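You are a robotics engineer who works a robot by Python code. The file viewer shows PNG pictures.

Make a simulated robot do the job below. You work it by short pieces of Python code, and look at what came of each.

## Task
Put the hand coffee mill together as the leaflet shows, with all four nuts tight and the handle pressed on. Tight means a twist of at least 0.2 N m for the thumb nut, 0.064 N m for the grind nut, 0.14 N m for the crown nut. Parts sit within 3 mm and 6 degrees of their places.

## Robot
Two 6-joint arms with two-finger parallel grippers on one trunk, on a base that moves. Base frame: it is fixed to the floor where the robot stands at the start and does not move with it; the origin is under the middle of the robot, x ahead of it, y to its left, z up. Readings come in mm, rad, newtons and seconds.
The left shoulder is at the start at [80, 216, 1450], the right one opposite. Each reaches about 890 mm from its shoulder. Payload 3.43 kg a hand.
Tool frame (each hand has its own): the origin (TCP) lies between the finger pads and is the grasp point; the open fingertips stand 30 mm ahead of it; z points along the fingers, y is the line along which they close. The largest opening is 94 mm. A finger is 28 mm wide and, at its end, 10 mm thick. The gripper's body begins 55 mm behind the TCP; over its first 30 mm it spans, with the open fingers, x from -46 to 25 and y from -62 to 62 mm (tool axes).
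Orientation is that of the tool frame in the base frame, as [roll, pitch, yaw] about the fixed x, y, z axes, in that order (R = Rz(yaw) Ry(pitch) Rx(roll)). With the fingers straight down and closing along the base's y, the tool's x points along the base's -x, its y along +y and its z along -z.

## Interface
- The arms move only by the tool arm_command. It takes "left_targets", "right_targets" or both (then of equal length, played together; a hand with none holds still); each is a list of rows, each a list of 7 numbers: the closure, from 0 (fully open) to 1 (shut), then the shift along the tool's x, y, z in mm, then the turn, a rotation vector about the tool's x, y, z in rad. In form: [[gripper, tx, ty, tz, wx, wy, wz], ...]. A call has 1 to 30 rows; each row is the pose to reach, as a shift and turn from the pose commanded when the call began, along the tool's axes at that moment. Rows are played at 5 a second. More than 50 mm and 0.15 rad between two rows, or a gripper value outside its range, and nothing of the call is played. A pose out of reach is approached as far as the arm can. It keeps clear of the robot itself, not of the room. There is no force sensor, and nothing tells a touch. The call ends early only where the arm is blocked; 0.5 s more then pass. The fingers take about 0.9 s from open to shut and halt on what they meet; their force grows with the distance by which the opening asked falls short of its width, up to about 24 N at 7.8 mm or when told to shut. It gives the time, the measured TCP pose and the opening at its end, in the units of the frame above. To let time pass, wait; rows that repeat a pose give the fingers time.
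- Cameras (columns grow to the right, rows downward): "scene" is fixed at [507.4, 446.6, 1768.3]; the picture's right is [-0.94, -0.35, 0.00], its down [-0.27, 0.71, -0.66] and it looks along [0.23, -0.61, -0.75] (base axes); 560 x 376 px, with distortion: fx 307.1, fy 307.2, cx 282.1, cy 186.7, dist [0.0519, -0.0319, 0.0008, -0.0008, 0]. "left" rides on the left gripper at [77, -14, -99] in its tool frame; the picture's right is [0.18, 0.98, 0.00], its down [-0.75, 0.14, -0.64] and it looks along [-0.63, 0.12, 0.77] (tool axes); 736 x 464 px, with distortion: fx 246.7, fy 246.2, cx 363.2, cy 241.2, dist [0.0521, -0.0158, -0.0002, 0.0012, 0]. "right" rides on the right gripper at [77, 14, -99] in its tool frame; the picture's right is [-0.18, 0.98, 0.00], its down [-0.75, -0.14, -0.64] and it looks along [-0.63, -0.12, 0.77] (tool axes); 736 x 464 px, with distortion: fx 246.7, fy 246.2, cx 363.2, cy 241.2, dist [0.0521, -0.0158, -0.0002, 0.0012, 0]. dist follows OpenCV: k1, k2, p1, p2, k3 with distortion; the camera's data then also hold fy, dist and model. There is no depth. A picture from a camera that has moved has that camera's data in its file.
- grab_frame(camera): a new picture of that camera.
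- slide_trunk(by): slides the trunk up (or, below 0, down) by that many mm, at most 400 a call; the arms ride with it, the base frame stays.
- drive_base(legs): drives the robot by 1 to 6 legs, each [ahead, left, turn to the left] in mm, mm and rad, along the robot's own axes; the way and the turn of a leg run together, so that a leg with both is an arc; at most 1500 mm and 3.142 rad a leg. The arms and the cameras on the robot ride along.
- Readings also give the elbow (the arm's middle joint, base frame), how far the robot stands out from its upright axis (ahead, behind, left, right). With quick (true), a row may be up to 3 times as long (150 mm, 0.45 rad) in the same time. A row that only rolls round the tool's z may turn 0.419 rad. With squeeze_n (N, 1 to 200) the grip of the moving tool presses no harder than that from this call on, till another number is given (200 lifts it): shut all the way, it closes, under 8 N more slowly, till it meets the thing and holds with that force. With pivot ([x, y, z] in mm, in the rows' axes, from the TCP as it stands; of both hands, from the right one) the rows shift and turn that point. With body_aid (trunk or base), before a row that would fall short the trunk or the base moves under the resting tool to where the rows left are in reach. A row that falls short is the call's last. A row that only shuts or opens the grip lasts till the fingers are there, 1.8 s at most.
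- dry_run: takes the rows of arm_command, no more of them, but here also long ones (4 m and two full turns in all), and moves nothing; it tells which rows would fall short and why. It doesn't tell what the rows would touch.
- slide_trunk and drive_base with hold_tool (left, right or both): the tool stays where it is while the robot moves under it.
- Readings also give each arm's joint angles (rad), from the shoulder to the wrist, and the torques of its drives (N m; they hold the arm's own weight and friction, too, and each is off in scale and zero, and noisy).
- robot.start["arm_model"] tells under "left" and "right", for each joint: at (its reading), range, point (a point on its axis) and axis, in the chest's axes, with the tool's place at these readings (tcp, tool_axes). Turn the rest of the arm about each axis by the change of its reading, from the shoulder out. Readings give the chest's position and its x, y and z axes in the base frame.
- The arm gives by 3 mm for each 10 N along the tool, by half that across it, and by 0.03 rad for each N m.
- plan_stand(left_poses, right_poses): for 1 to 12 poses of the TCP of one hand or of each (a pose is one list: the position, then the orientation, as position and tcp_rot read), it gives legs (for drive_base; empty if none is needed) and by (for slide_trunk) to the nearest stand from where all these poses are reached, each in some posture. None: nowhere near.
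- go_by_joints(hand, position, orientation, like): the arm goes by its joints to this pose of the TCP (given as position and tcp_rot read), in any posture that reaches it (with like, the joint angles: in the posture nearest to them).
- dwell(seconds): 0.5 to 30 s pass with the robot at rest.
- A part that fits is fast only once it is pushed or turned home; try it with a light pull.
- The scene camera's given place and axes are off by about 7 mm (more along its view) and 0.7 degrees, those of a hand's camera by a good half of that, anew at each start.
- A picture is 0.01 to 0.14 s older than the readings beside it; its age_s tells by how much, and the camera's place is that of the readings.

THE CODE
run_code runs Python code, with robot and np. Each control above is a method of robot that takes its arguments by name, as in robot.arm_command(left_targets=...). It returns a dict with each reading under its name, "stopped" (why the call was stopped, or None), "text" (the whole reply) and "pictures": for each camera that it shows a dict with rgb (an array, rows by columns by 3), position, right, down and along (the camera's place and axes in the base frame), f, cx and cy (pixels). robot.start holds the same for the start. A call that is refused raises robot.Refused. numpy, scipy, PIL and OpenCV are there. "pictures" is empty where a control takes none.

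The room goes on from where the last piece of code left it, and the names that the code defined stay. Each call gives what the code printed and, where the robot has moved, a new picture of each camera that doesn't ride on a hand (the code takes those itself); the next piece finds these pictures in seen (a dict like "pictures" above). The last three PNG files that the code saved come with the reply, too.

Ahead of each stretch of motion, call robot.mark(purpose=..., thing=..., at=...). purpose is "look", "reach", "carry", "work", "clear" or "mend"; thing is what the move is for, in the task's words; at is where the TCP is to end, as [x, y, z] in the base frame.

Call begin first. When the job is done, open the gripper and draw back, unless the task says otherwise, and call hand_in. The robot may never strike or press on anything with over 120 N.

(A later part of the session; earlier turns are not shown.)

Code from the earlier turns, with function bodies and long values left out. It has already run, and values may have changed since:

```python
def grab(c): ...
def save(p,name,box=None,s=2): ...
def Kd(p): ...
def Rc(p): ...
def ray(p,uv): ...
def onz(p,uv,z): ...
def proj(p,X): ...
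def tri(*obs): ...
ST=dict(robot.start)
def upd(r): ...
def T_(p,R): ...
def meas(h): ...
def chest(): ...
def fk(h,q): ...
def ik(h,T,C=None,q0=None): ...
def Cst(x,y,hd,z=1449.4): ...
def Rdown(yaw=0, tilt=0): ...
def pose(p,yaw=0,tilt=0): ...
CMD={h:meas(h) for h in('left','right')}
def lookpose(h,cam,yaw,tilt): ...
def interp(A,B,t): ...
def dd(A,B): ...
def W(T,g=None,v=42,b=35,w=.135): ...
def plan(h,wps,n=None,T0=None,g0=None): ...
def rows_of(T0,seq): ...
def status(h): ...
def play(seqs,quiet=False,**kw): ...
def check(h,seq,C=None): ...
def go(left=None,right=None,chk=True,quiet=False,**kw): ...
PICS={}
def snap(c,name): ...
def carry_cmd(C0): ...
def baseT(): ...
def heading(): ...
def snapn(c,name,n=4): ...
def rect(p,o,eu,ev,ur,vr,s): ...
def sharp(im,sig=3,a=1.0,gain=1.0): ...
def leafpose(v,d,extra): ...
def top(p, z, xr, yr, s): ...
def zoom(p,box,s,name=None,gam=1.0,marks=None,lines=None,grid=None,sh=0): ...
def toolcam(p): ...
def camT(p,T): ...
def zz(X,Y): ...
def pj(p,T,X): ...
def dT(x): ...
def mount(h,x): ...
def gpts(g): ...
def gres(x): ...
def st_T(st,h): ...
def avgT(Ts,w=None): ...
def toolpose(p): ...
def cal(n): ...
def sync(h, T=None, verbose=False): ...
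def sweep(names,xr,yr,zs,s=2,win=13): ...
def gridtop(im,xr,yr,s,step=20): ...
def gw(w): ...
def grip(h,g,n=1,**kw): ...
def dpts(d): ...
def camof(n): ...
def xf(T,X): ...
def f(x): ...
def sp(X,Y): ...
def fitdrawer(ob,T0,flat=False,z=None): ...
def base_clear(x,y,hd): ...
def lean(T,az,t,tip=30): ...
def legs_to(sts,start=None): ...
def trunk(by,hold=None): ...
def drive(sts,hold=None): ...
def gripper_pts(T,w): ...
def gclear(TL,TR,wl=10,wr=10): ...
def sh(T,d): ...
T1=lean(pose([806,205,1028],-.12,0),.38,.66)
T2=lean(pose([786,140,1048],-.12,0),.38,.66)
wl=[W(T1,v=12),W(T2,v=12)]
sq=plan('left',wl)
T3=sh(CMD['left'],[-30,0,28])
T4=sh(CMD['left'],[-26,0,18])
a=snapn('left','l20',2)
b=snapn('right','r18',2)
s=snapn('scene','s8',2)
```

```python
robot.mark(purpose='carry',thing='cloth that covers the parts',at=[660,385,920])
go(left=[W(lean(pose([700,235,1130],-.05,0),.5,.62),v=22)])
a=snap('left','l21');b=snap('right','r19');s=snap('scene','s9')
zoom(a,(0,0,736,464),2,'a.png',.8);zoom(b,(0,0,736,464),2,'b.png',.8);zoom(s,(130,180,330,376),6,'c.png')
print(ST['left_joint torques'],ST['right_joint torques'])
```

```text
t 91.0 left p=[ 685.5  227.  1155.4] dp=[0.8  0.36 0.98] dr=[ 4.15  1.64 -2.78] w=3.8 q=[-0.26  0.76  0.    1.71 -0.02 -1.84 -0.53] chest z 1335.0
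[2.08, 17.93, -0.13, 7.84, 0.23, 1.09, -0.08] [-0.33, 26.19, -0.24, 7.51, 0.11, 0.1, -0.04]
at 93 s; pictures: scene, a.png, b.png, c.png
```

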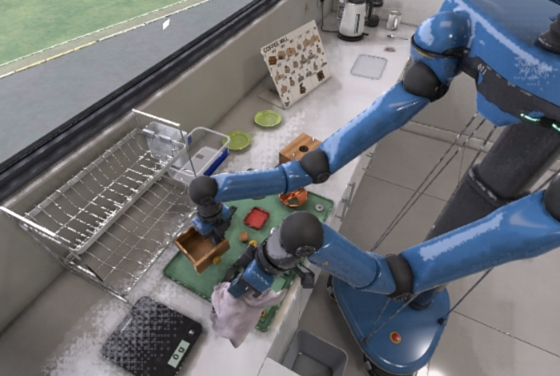

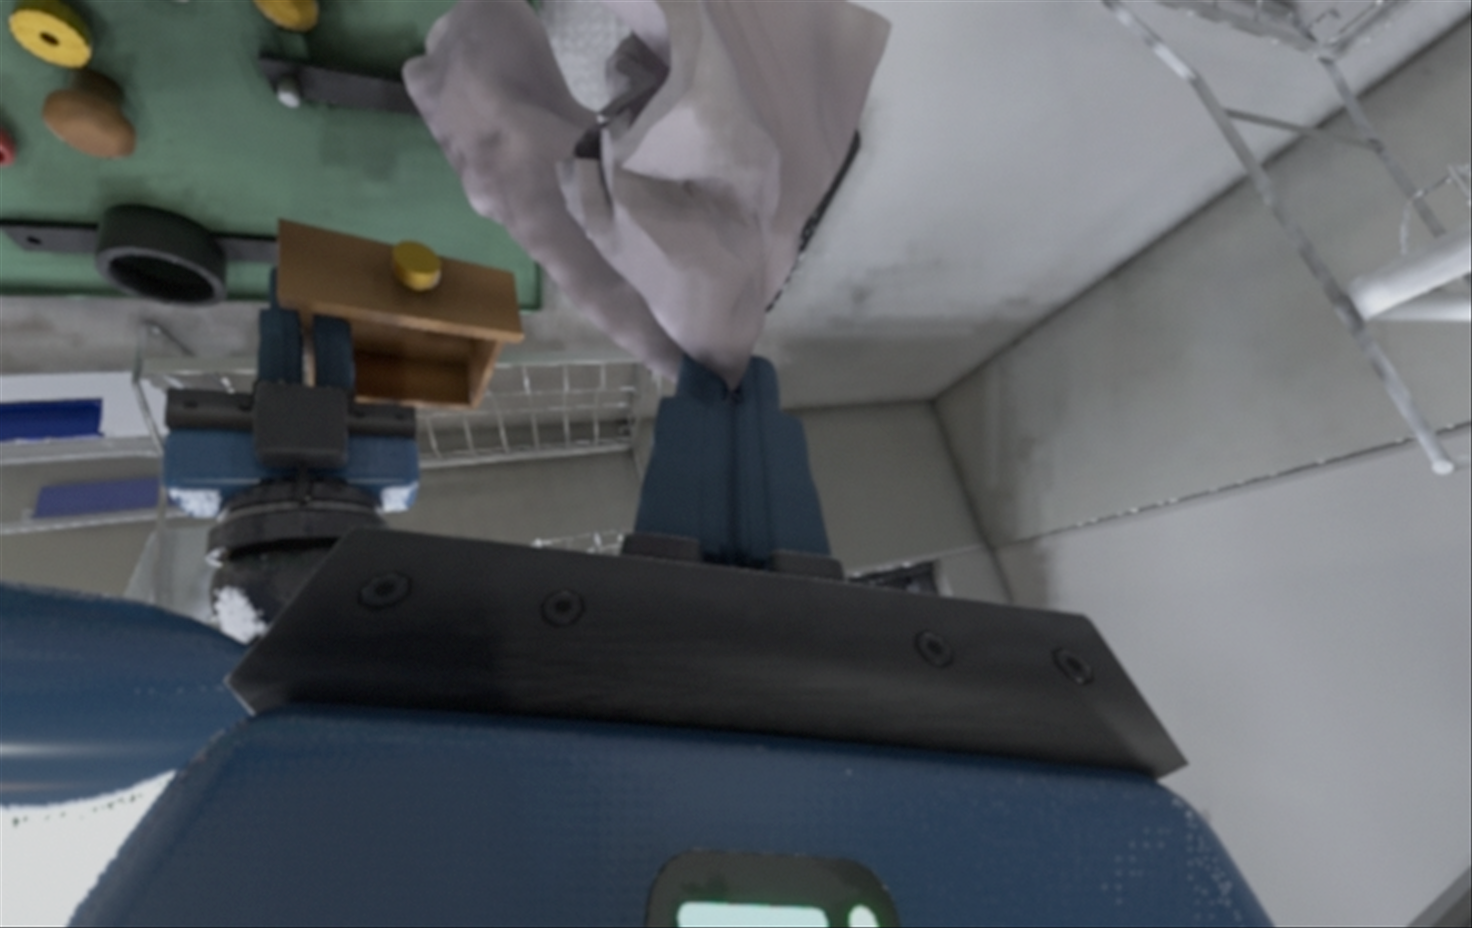

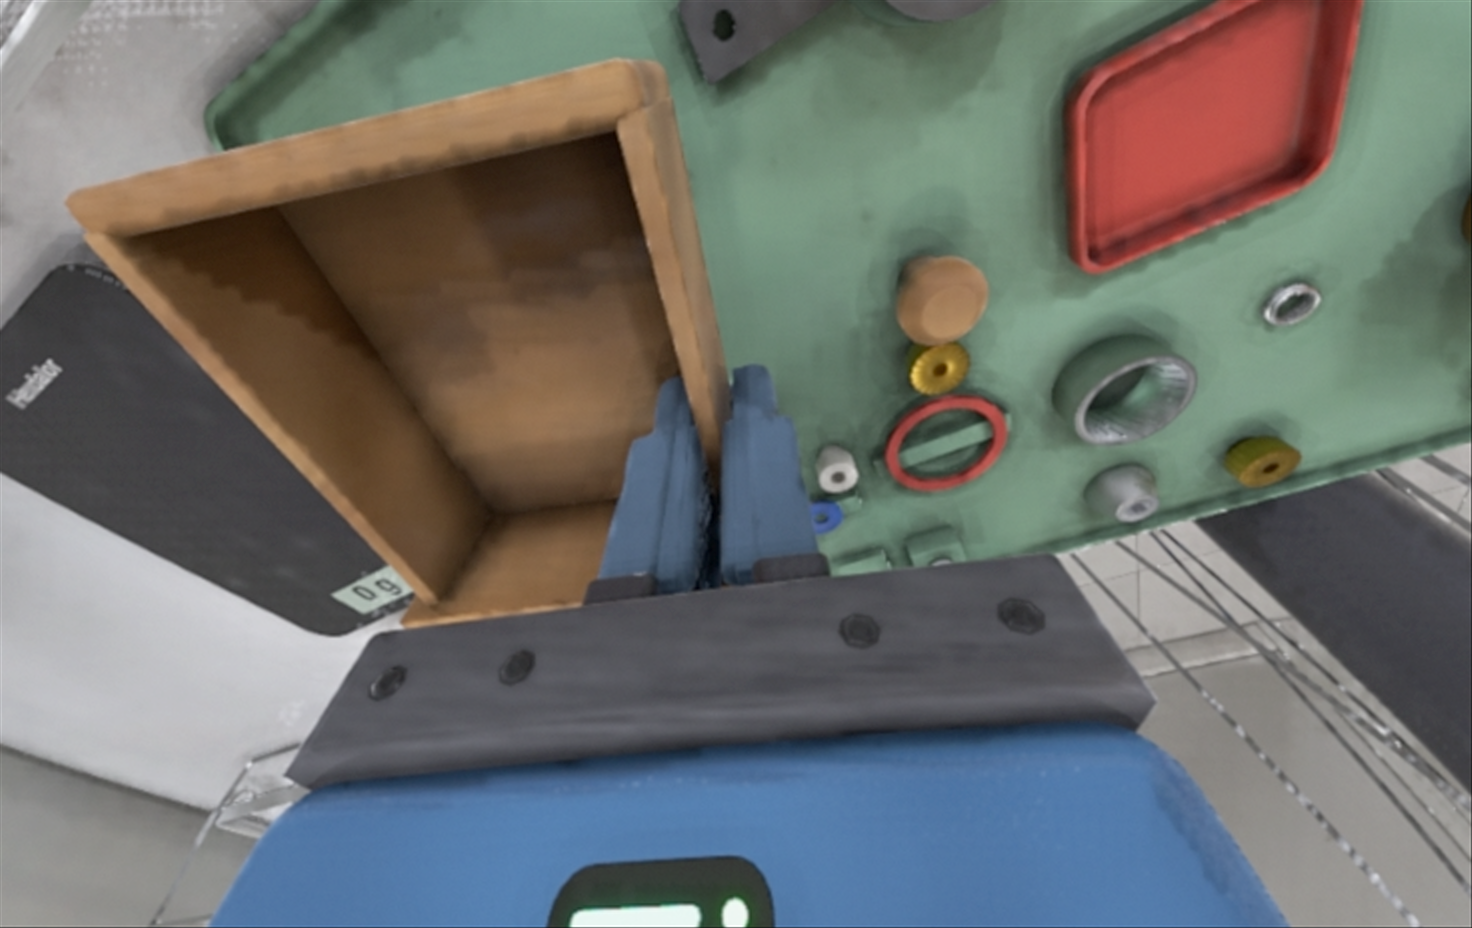

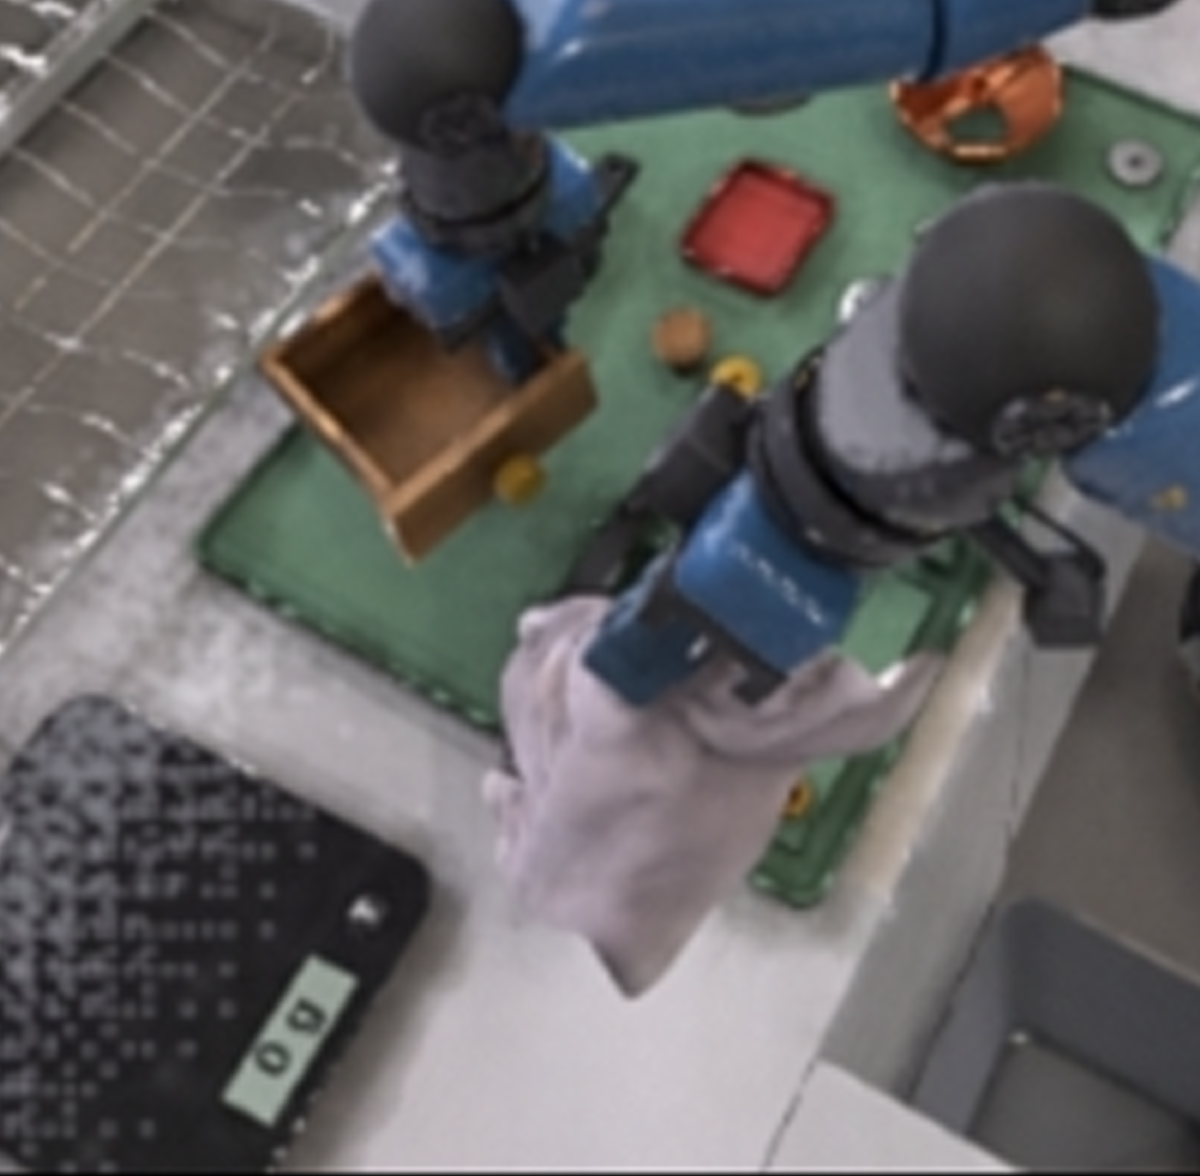

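```python
print([onz(cal('l0'),(u/2,v/2),850) for u,v in[(1187,607),(1248,675),(1460,715)]])
print([onz(cal('l21'),(u/2,v/2),850) for u,v in[(1105,2),(1320,50)]])
print([onz(cal('l0'),(u/2,v/2),850) for u,v in[(985,445),(1200,180),(1335,0)]])
print('scale',[onz(cal('l12'),(u/2,v/2),868) for u,v in[(925,298),(1205,340)]])
zoom(PICS['l0'],(540,180,736,464),4,'a.png',.9)
```

```text
[array([712.23, 505.51, 850.  ]), array([790.96, 633.84, 850.  ]), array([818.52, 908.1 , 850.  ])]
[array([746.63, 571.56, 850.  ]), array([761.8 , 812.88, 850.  ])]
[array([595.13, 272.54, 850.  ]), array([454.72, 287.96, 850.  ]), array([398.08, 292.02, 850.  ])]
scale [array([811.21, 268.13, 868.  ]), array([825.07, 419.13, 868.  ])]
at 93 s; pictures: a.png
```

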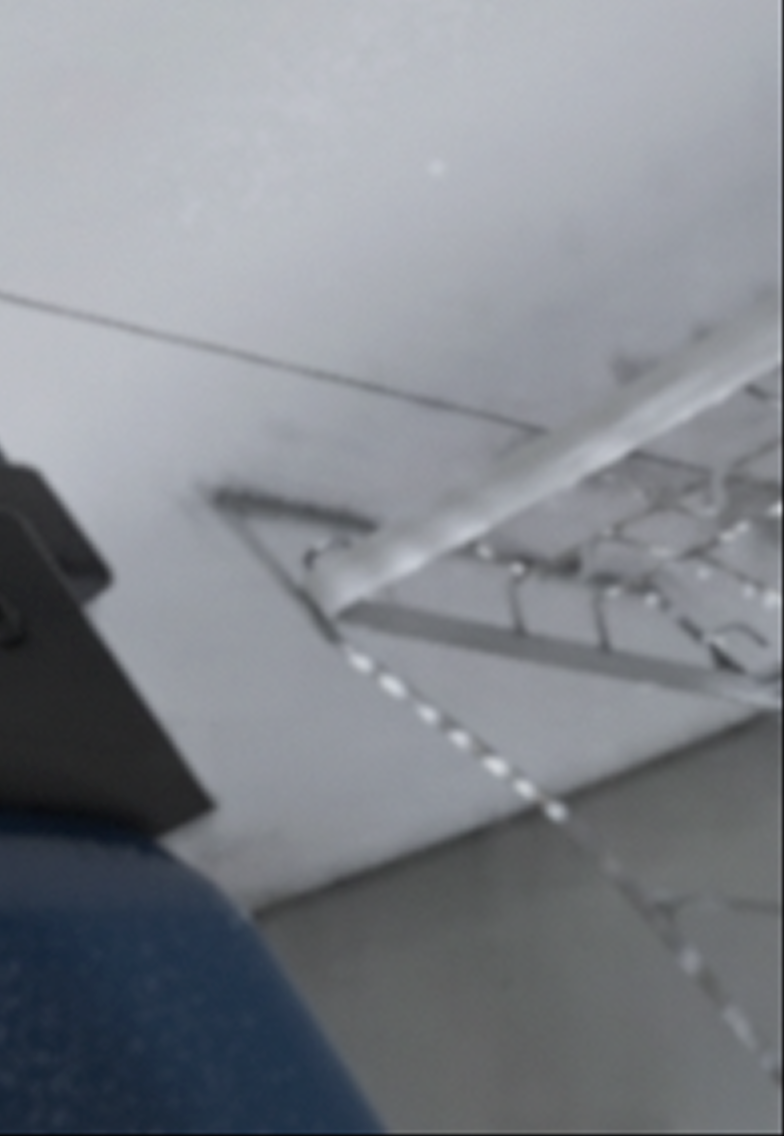

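```python
wl=[W(lean(pose([712,362,1075],-.05,0),.6,.55),v=30,b=50),W(lean(pose([690,372,975],-.05,0),.6,.42),v=22),W(lean(pose([605,378,888],-.08,0),.7,.15),v=20)]
go(left=wl)
robot.mark(purpose='clear',thing='cloth that covers the parts',at=[590,300,1040])
grip('left',gw(50))
go(left=[W(lean(pose([600,372,950],-.08,0),.7,.18),v=30),W(lean(pose([610,320,1030],-.08,0),.6,.4),gw(40))])
a=snap('left','l22');s=snap('scene','s10')
zoom(a,(0,0,736,464),2,'a.png',.8);zoom(s,(130,180,330,376),6,'c.png')
```

```text
t 99.8 left p=[601.4 379.2 920. ] dp=[-0.17  4.09  2.34] dr=[3.96 3.12 3.44] w=3.8 q=[ 0.02  0.83  0.    0.88  0.   -1.55 -0.83] chest z 1335.0
t 100.9 left p=[601.  378.9 920.2] dp=[-0.57  3.79  2.54] dr=[3.96 3.12 3.44] w=50.1 q=[ 0.02  0.83  0.    0.88  0.   -1.56 -0.83] chest z 1335.0
t 102.9 left p=[ 599.2  313.8 1056.8] dp=[-1.16  0.4  -0.83] dr=[0.08 2.64 2.84] w=45.2 q=[-0.04  0.67  0.    1.6   0.03 -1.87 -0.74] chest z 1335.0
at 103 s; pictures: scene, a.png, c.png
```

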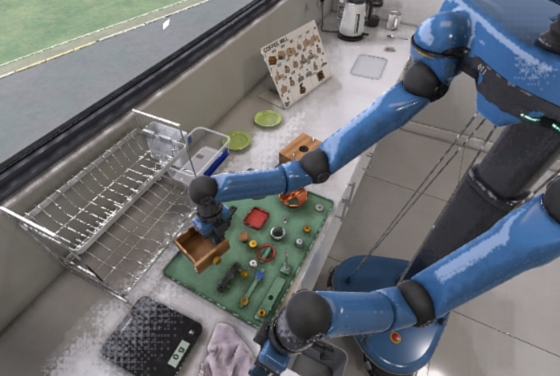

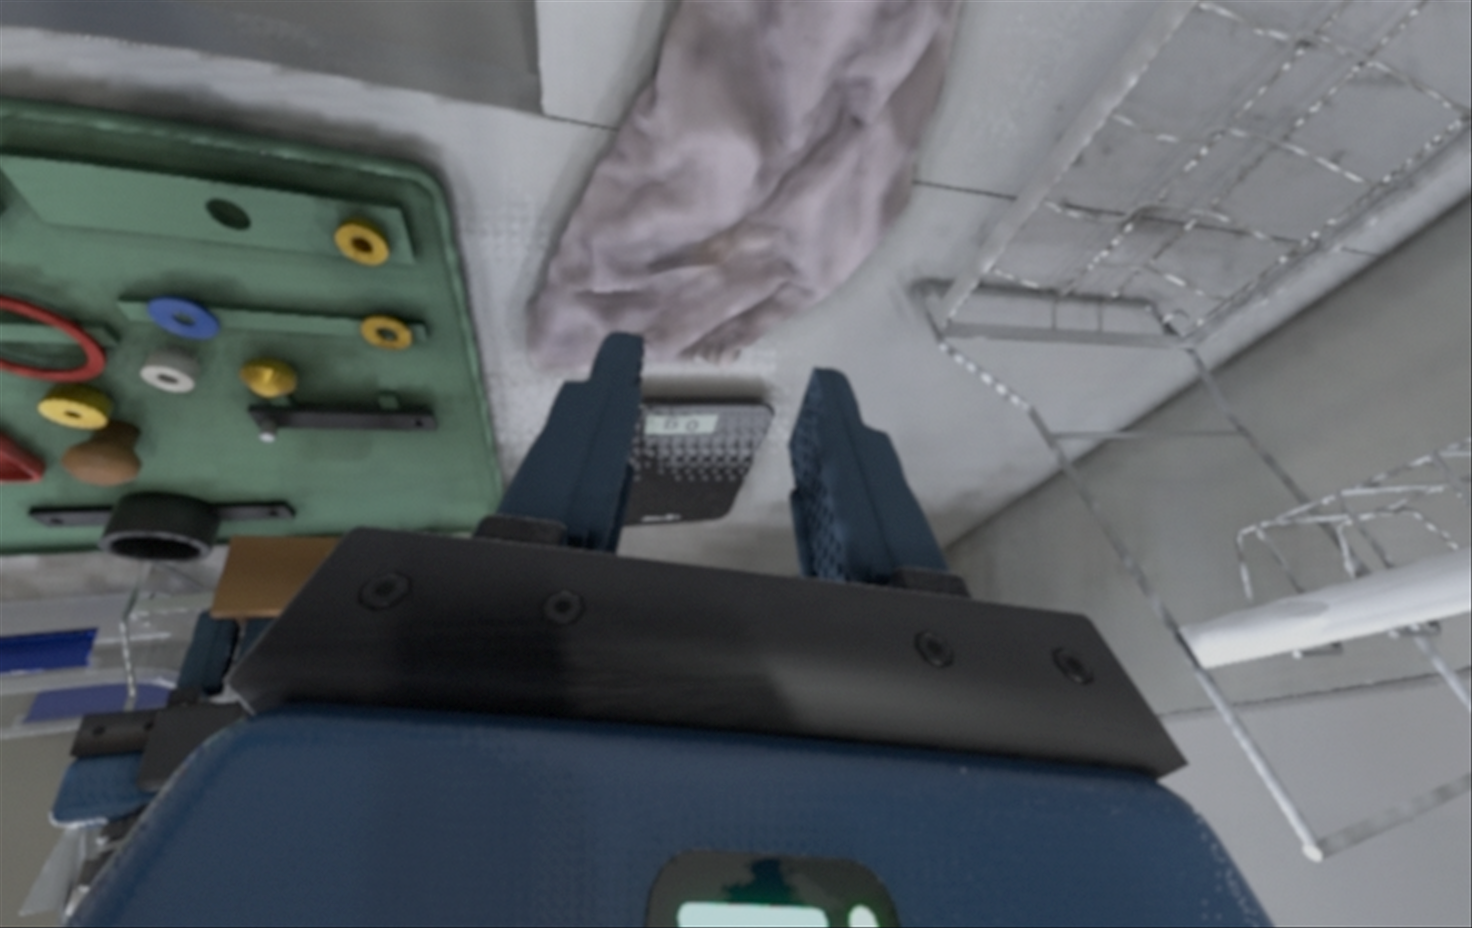

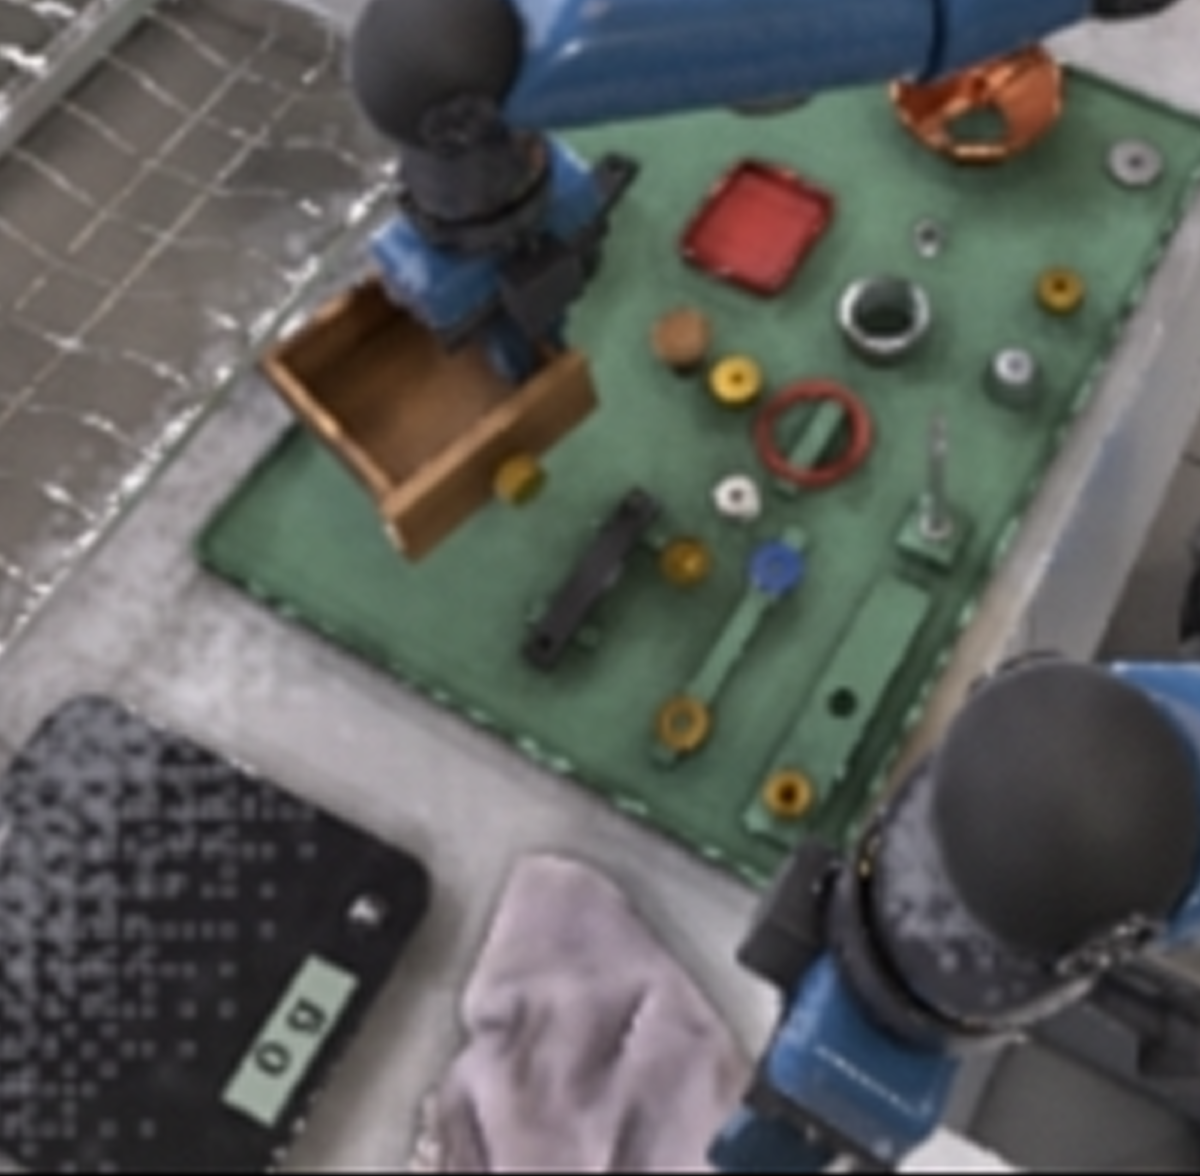

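```python
stB=(165,-258,-.33)
robot.mark(purpose='carry',thing='drawer',at=[660,-470,913])
trunk(150)
Tm=pose([715,-135,1026],-.33+np.pi+1.05,0)
wr=[W(pose([840,10,1085],2.9,0),b=60),Tm]
sq=plan('right',wr);print(len(sq),check('right',sq))
legs,path=legs_to([(165,-318,-.03),stB]);B0=baseT()
for p in path:
    D=Cst(*p,0)@np.linalg.inv(B0);print(np.round(p,2),np.round(base_clear(*p)),(D@Tm)[:3,3],(D@CMD['left'])[:3,3])
```

```text
trunk None [213.3, -273.7, 1485.2] [-817.0, 23.0] [('left', array([ -0.46,   0.7 , 151.87])), ('right', array([ -0.7,  -0.5, 150.3]))]
10 (np.float64(40.04901284344665), 9, array([-0.03,  0.13,  0.  ,  1.88, -0.01, -2.  , -3.  ]))
[ 209.29 -281.07    0.63] [70. 56.] [ 721.83 -190.25 1026.  ] [ 649.55  267.7  1209.5 ]
[ 204.61 -288.02    0.54] [68. 65.] [ 723.42 -245.9  1026.  ] [ 694.61  216.82 1209.5 ]
[ 199.29 -294.51    0.44] [65. 77.] [ 719.76 -301.45 1026.  ] [ 734.67  161.92 1209.5 ]
[ 193.38 -300.46    0.35] [58. 93.] [ 710.88 -356.41 1026.  ] [ 769.39  103.5  1209.5 ]
[ 186.94 -305.83    0.25] [ 54. 112.] [ 696.87 -410.29 1026.  ] [ 798.44   42.06 1209.5 ]
[ 180.02 -310.57    0.16] [ 58. 133.] [ 677.84 -462.61 1026.  ] [ 821.58  -21.84 1209.5 ]
[ 172.69 -314.64    0.06] [ 63. 151.] [ 653.97 -512.9  1026.  ] [ 838.59  -87.63 1209.5 ]
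[ 165.   -318.     -0.03] [ 69. 164.] [ 625.46 -560.72 1026.  ] [ 849.34 -154.74 1209.5 ]
[ 164.01 -310.54   -0.07] [ 64. 166.] [ 615.06 -570.35 1026.  ] [ 853.99 -173.05 1209.5 ]
[ 163.31 -303.04   -0.11] [ 58. 168.] [ 604.29 -579.58 1026.  ] [ 857.95 -191.52 1209.5 ]
[ 162.89 -295.53   -0.14] [ 53. 169.] [ 593.19 -588.41 1026.  ] [ 861.22 -210.12 1209.5 ]
[ 162.75 -288.     -0.18] [ 47. 169.] [ 581.77 -596.81 1026.  ] [ 863.79 -228.84 1209.5 ]
[ 162.89 -280.47   -0.22] [ 41. 168.] [ 570.04 -604.77 1026.  ] [ 865.66 -247.64 1209.5 ]
[ 163.31 -272.96   -0.26] [ 35. 165.] [ 558.02 -612.29 1026.  ] [ 866.82 -266.49 1209.5 ]
[ 164.01 -265.46   -0.29] [ 28. 162.] [ 545.72 -619.36 1026.  ] [ 867.27 -285.38 1209.5 ]
[ 165.   -258.     -0.33] [ 22. 158.] [ 533.17 -625.96 1026.  ] [ 867.02 -304.27 1209.5 ]
at 105 s; pictures: scene
```

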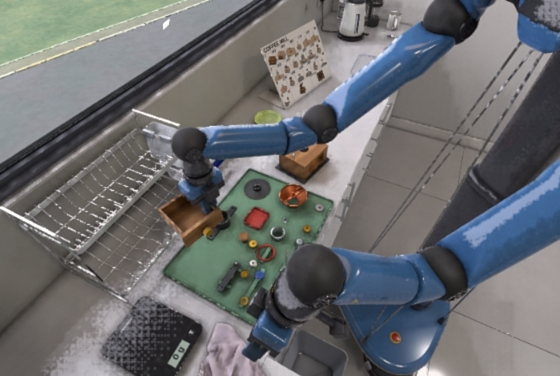

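```python
stB=(163,-268,-.33)
Tm=pose([755,-100,1036],-.33+np.pi+.8,0)
wr=[W(pose([845,15,1100],2.9,0),b=60),Tm]
sq=plan('right',wr);print(len(sq),check('right',sq))
go(right=wr)
drive([(168,-312,.05),stB])
a=snapn('left','l23');b=snapn('right','r20');s=snapn('scene','s11')
zoom(a,(0,0,736,464),2,'a.png',.8);zoom(b,(0,0,736,464),2,'b.png',.8)
```

```text
8 (np.float64(1.5537327666096126e-10), 4, array([ 0.03,  0.28,  0.  ,  1.7 , -0.  , -1.98, -2.92]))
t 107.5 right p=[ 757.3  -99.6 1036.9] dp=[2.3 0.4 0.9] dr=[2.75 2.52 1.  ] w=9.2 q=[ 0.03  0.28  0.    1.71  0.   -1.98 -2.92] chest z 1485.3
drive None [165.0, -268.1, 1486.0] -0.33639167631737793 [('left', array([ 866.8, -318.6, 1209.1])), ('right', array([ 582.8, -657.6, 1035.6]))]
at 111 s; pictures: scene, a.png, b.png
```

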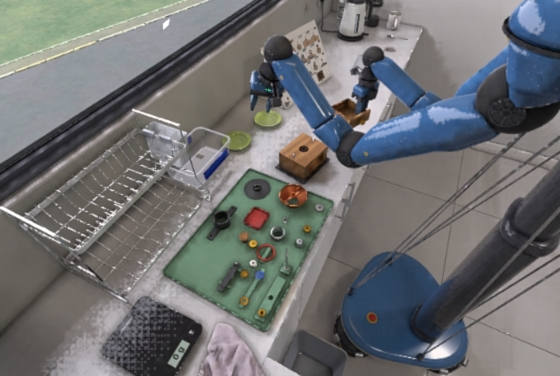

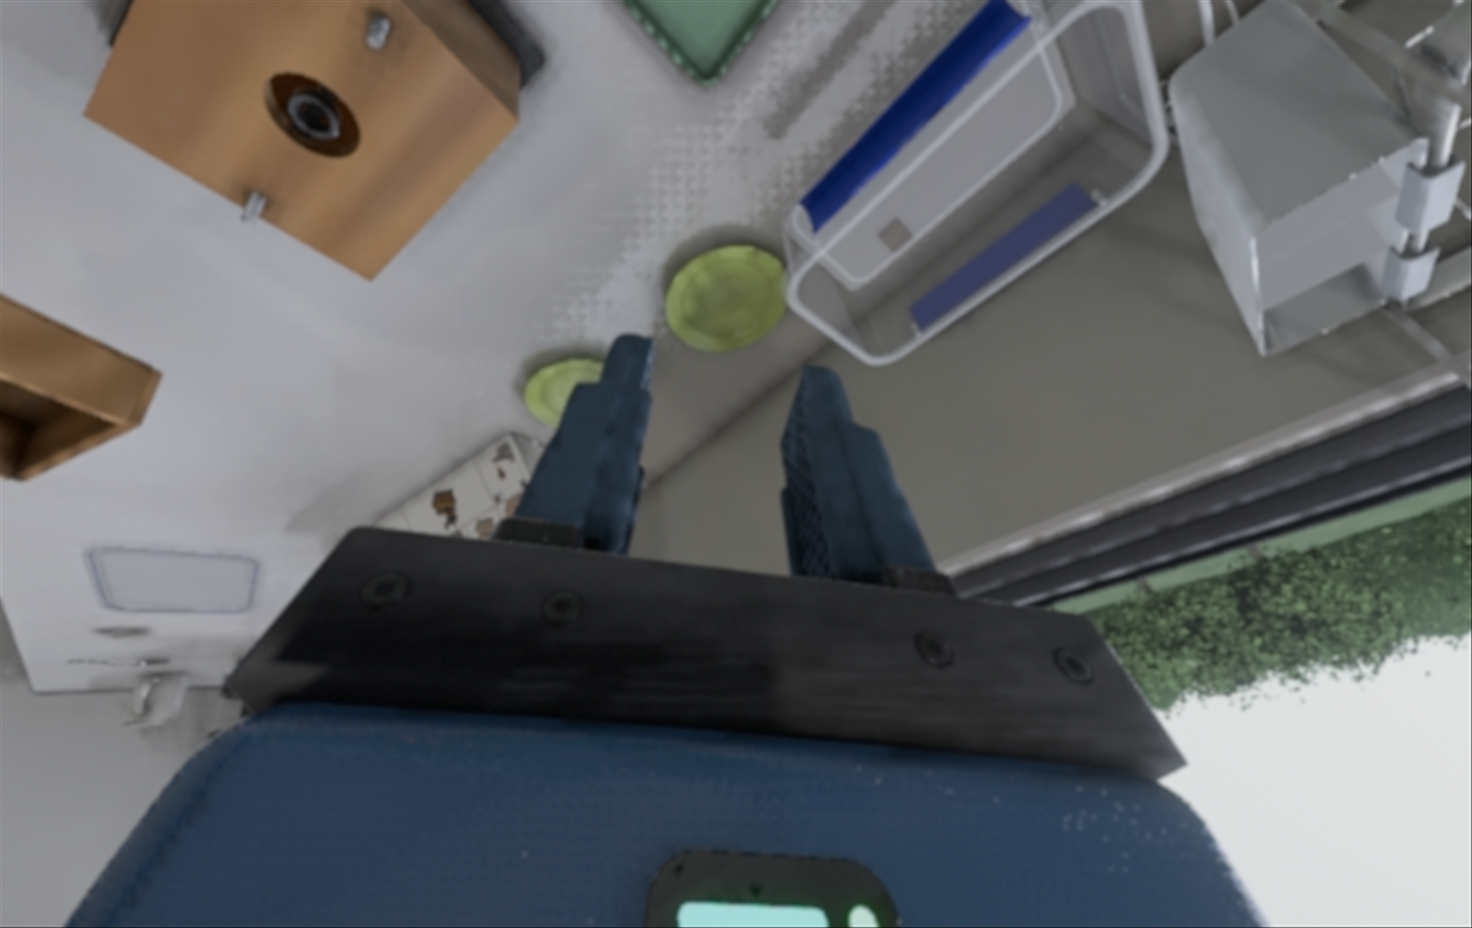

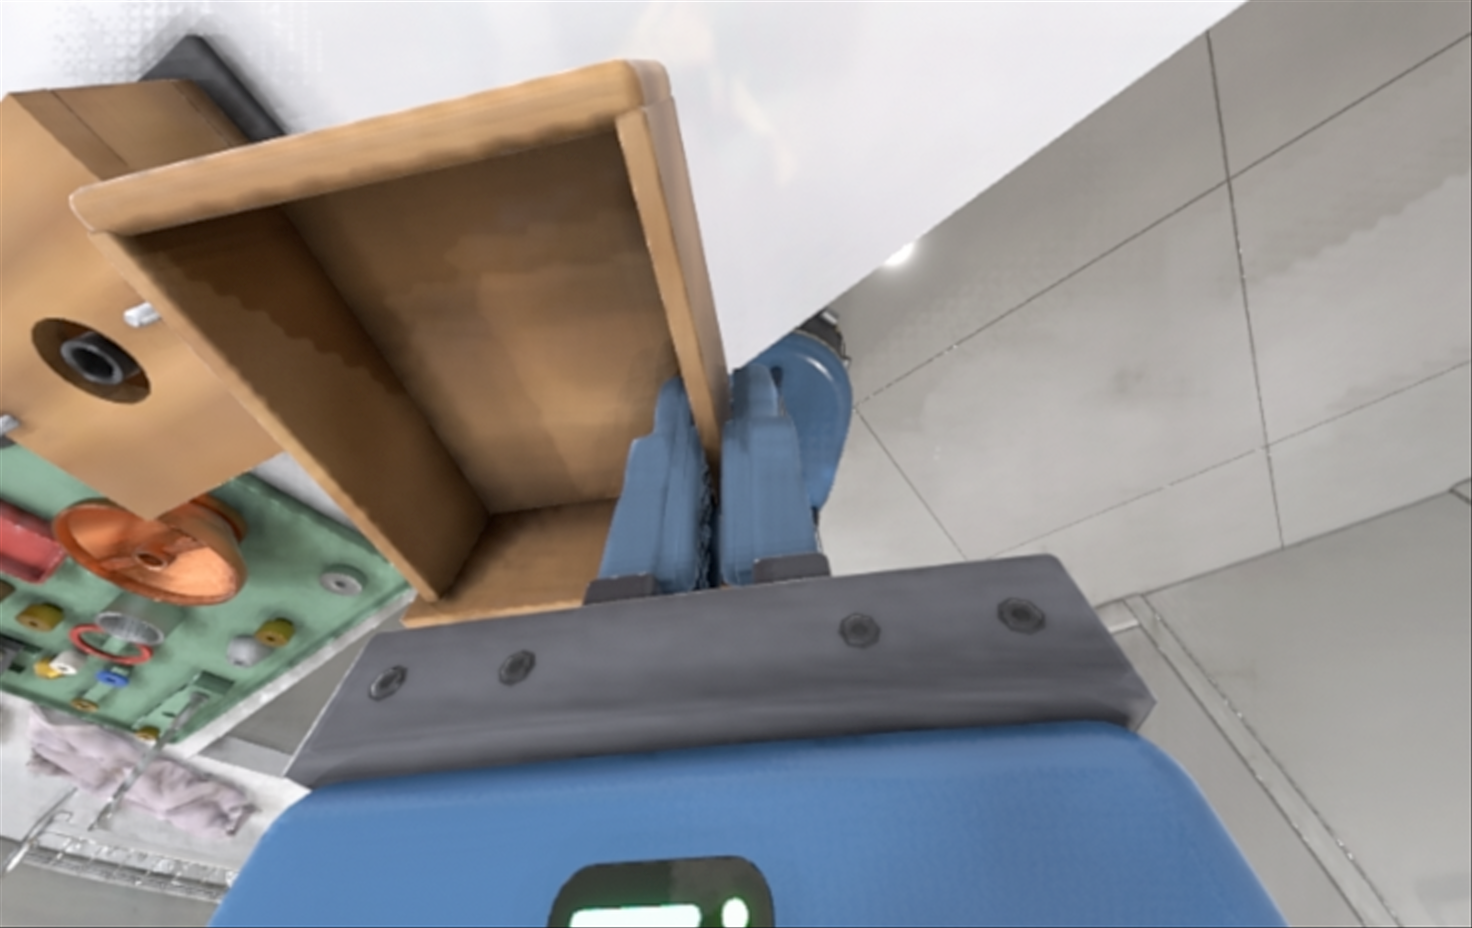

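```python
zoom(PICS['r6'],(300,115,495,270),8,'a.png',.7,grid=10,sh=.5)
zoom(PICS['l23'],(35,0,280,150),6.5,'b.png',.7,grid=10,sh=.5)
zoom(PICS['r20'],(0,10,160,270),5,'c.png',.8,grid=10,sh=.5)
```

```text
at 111 s; pictures: a.png, b.png, c.png
```

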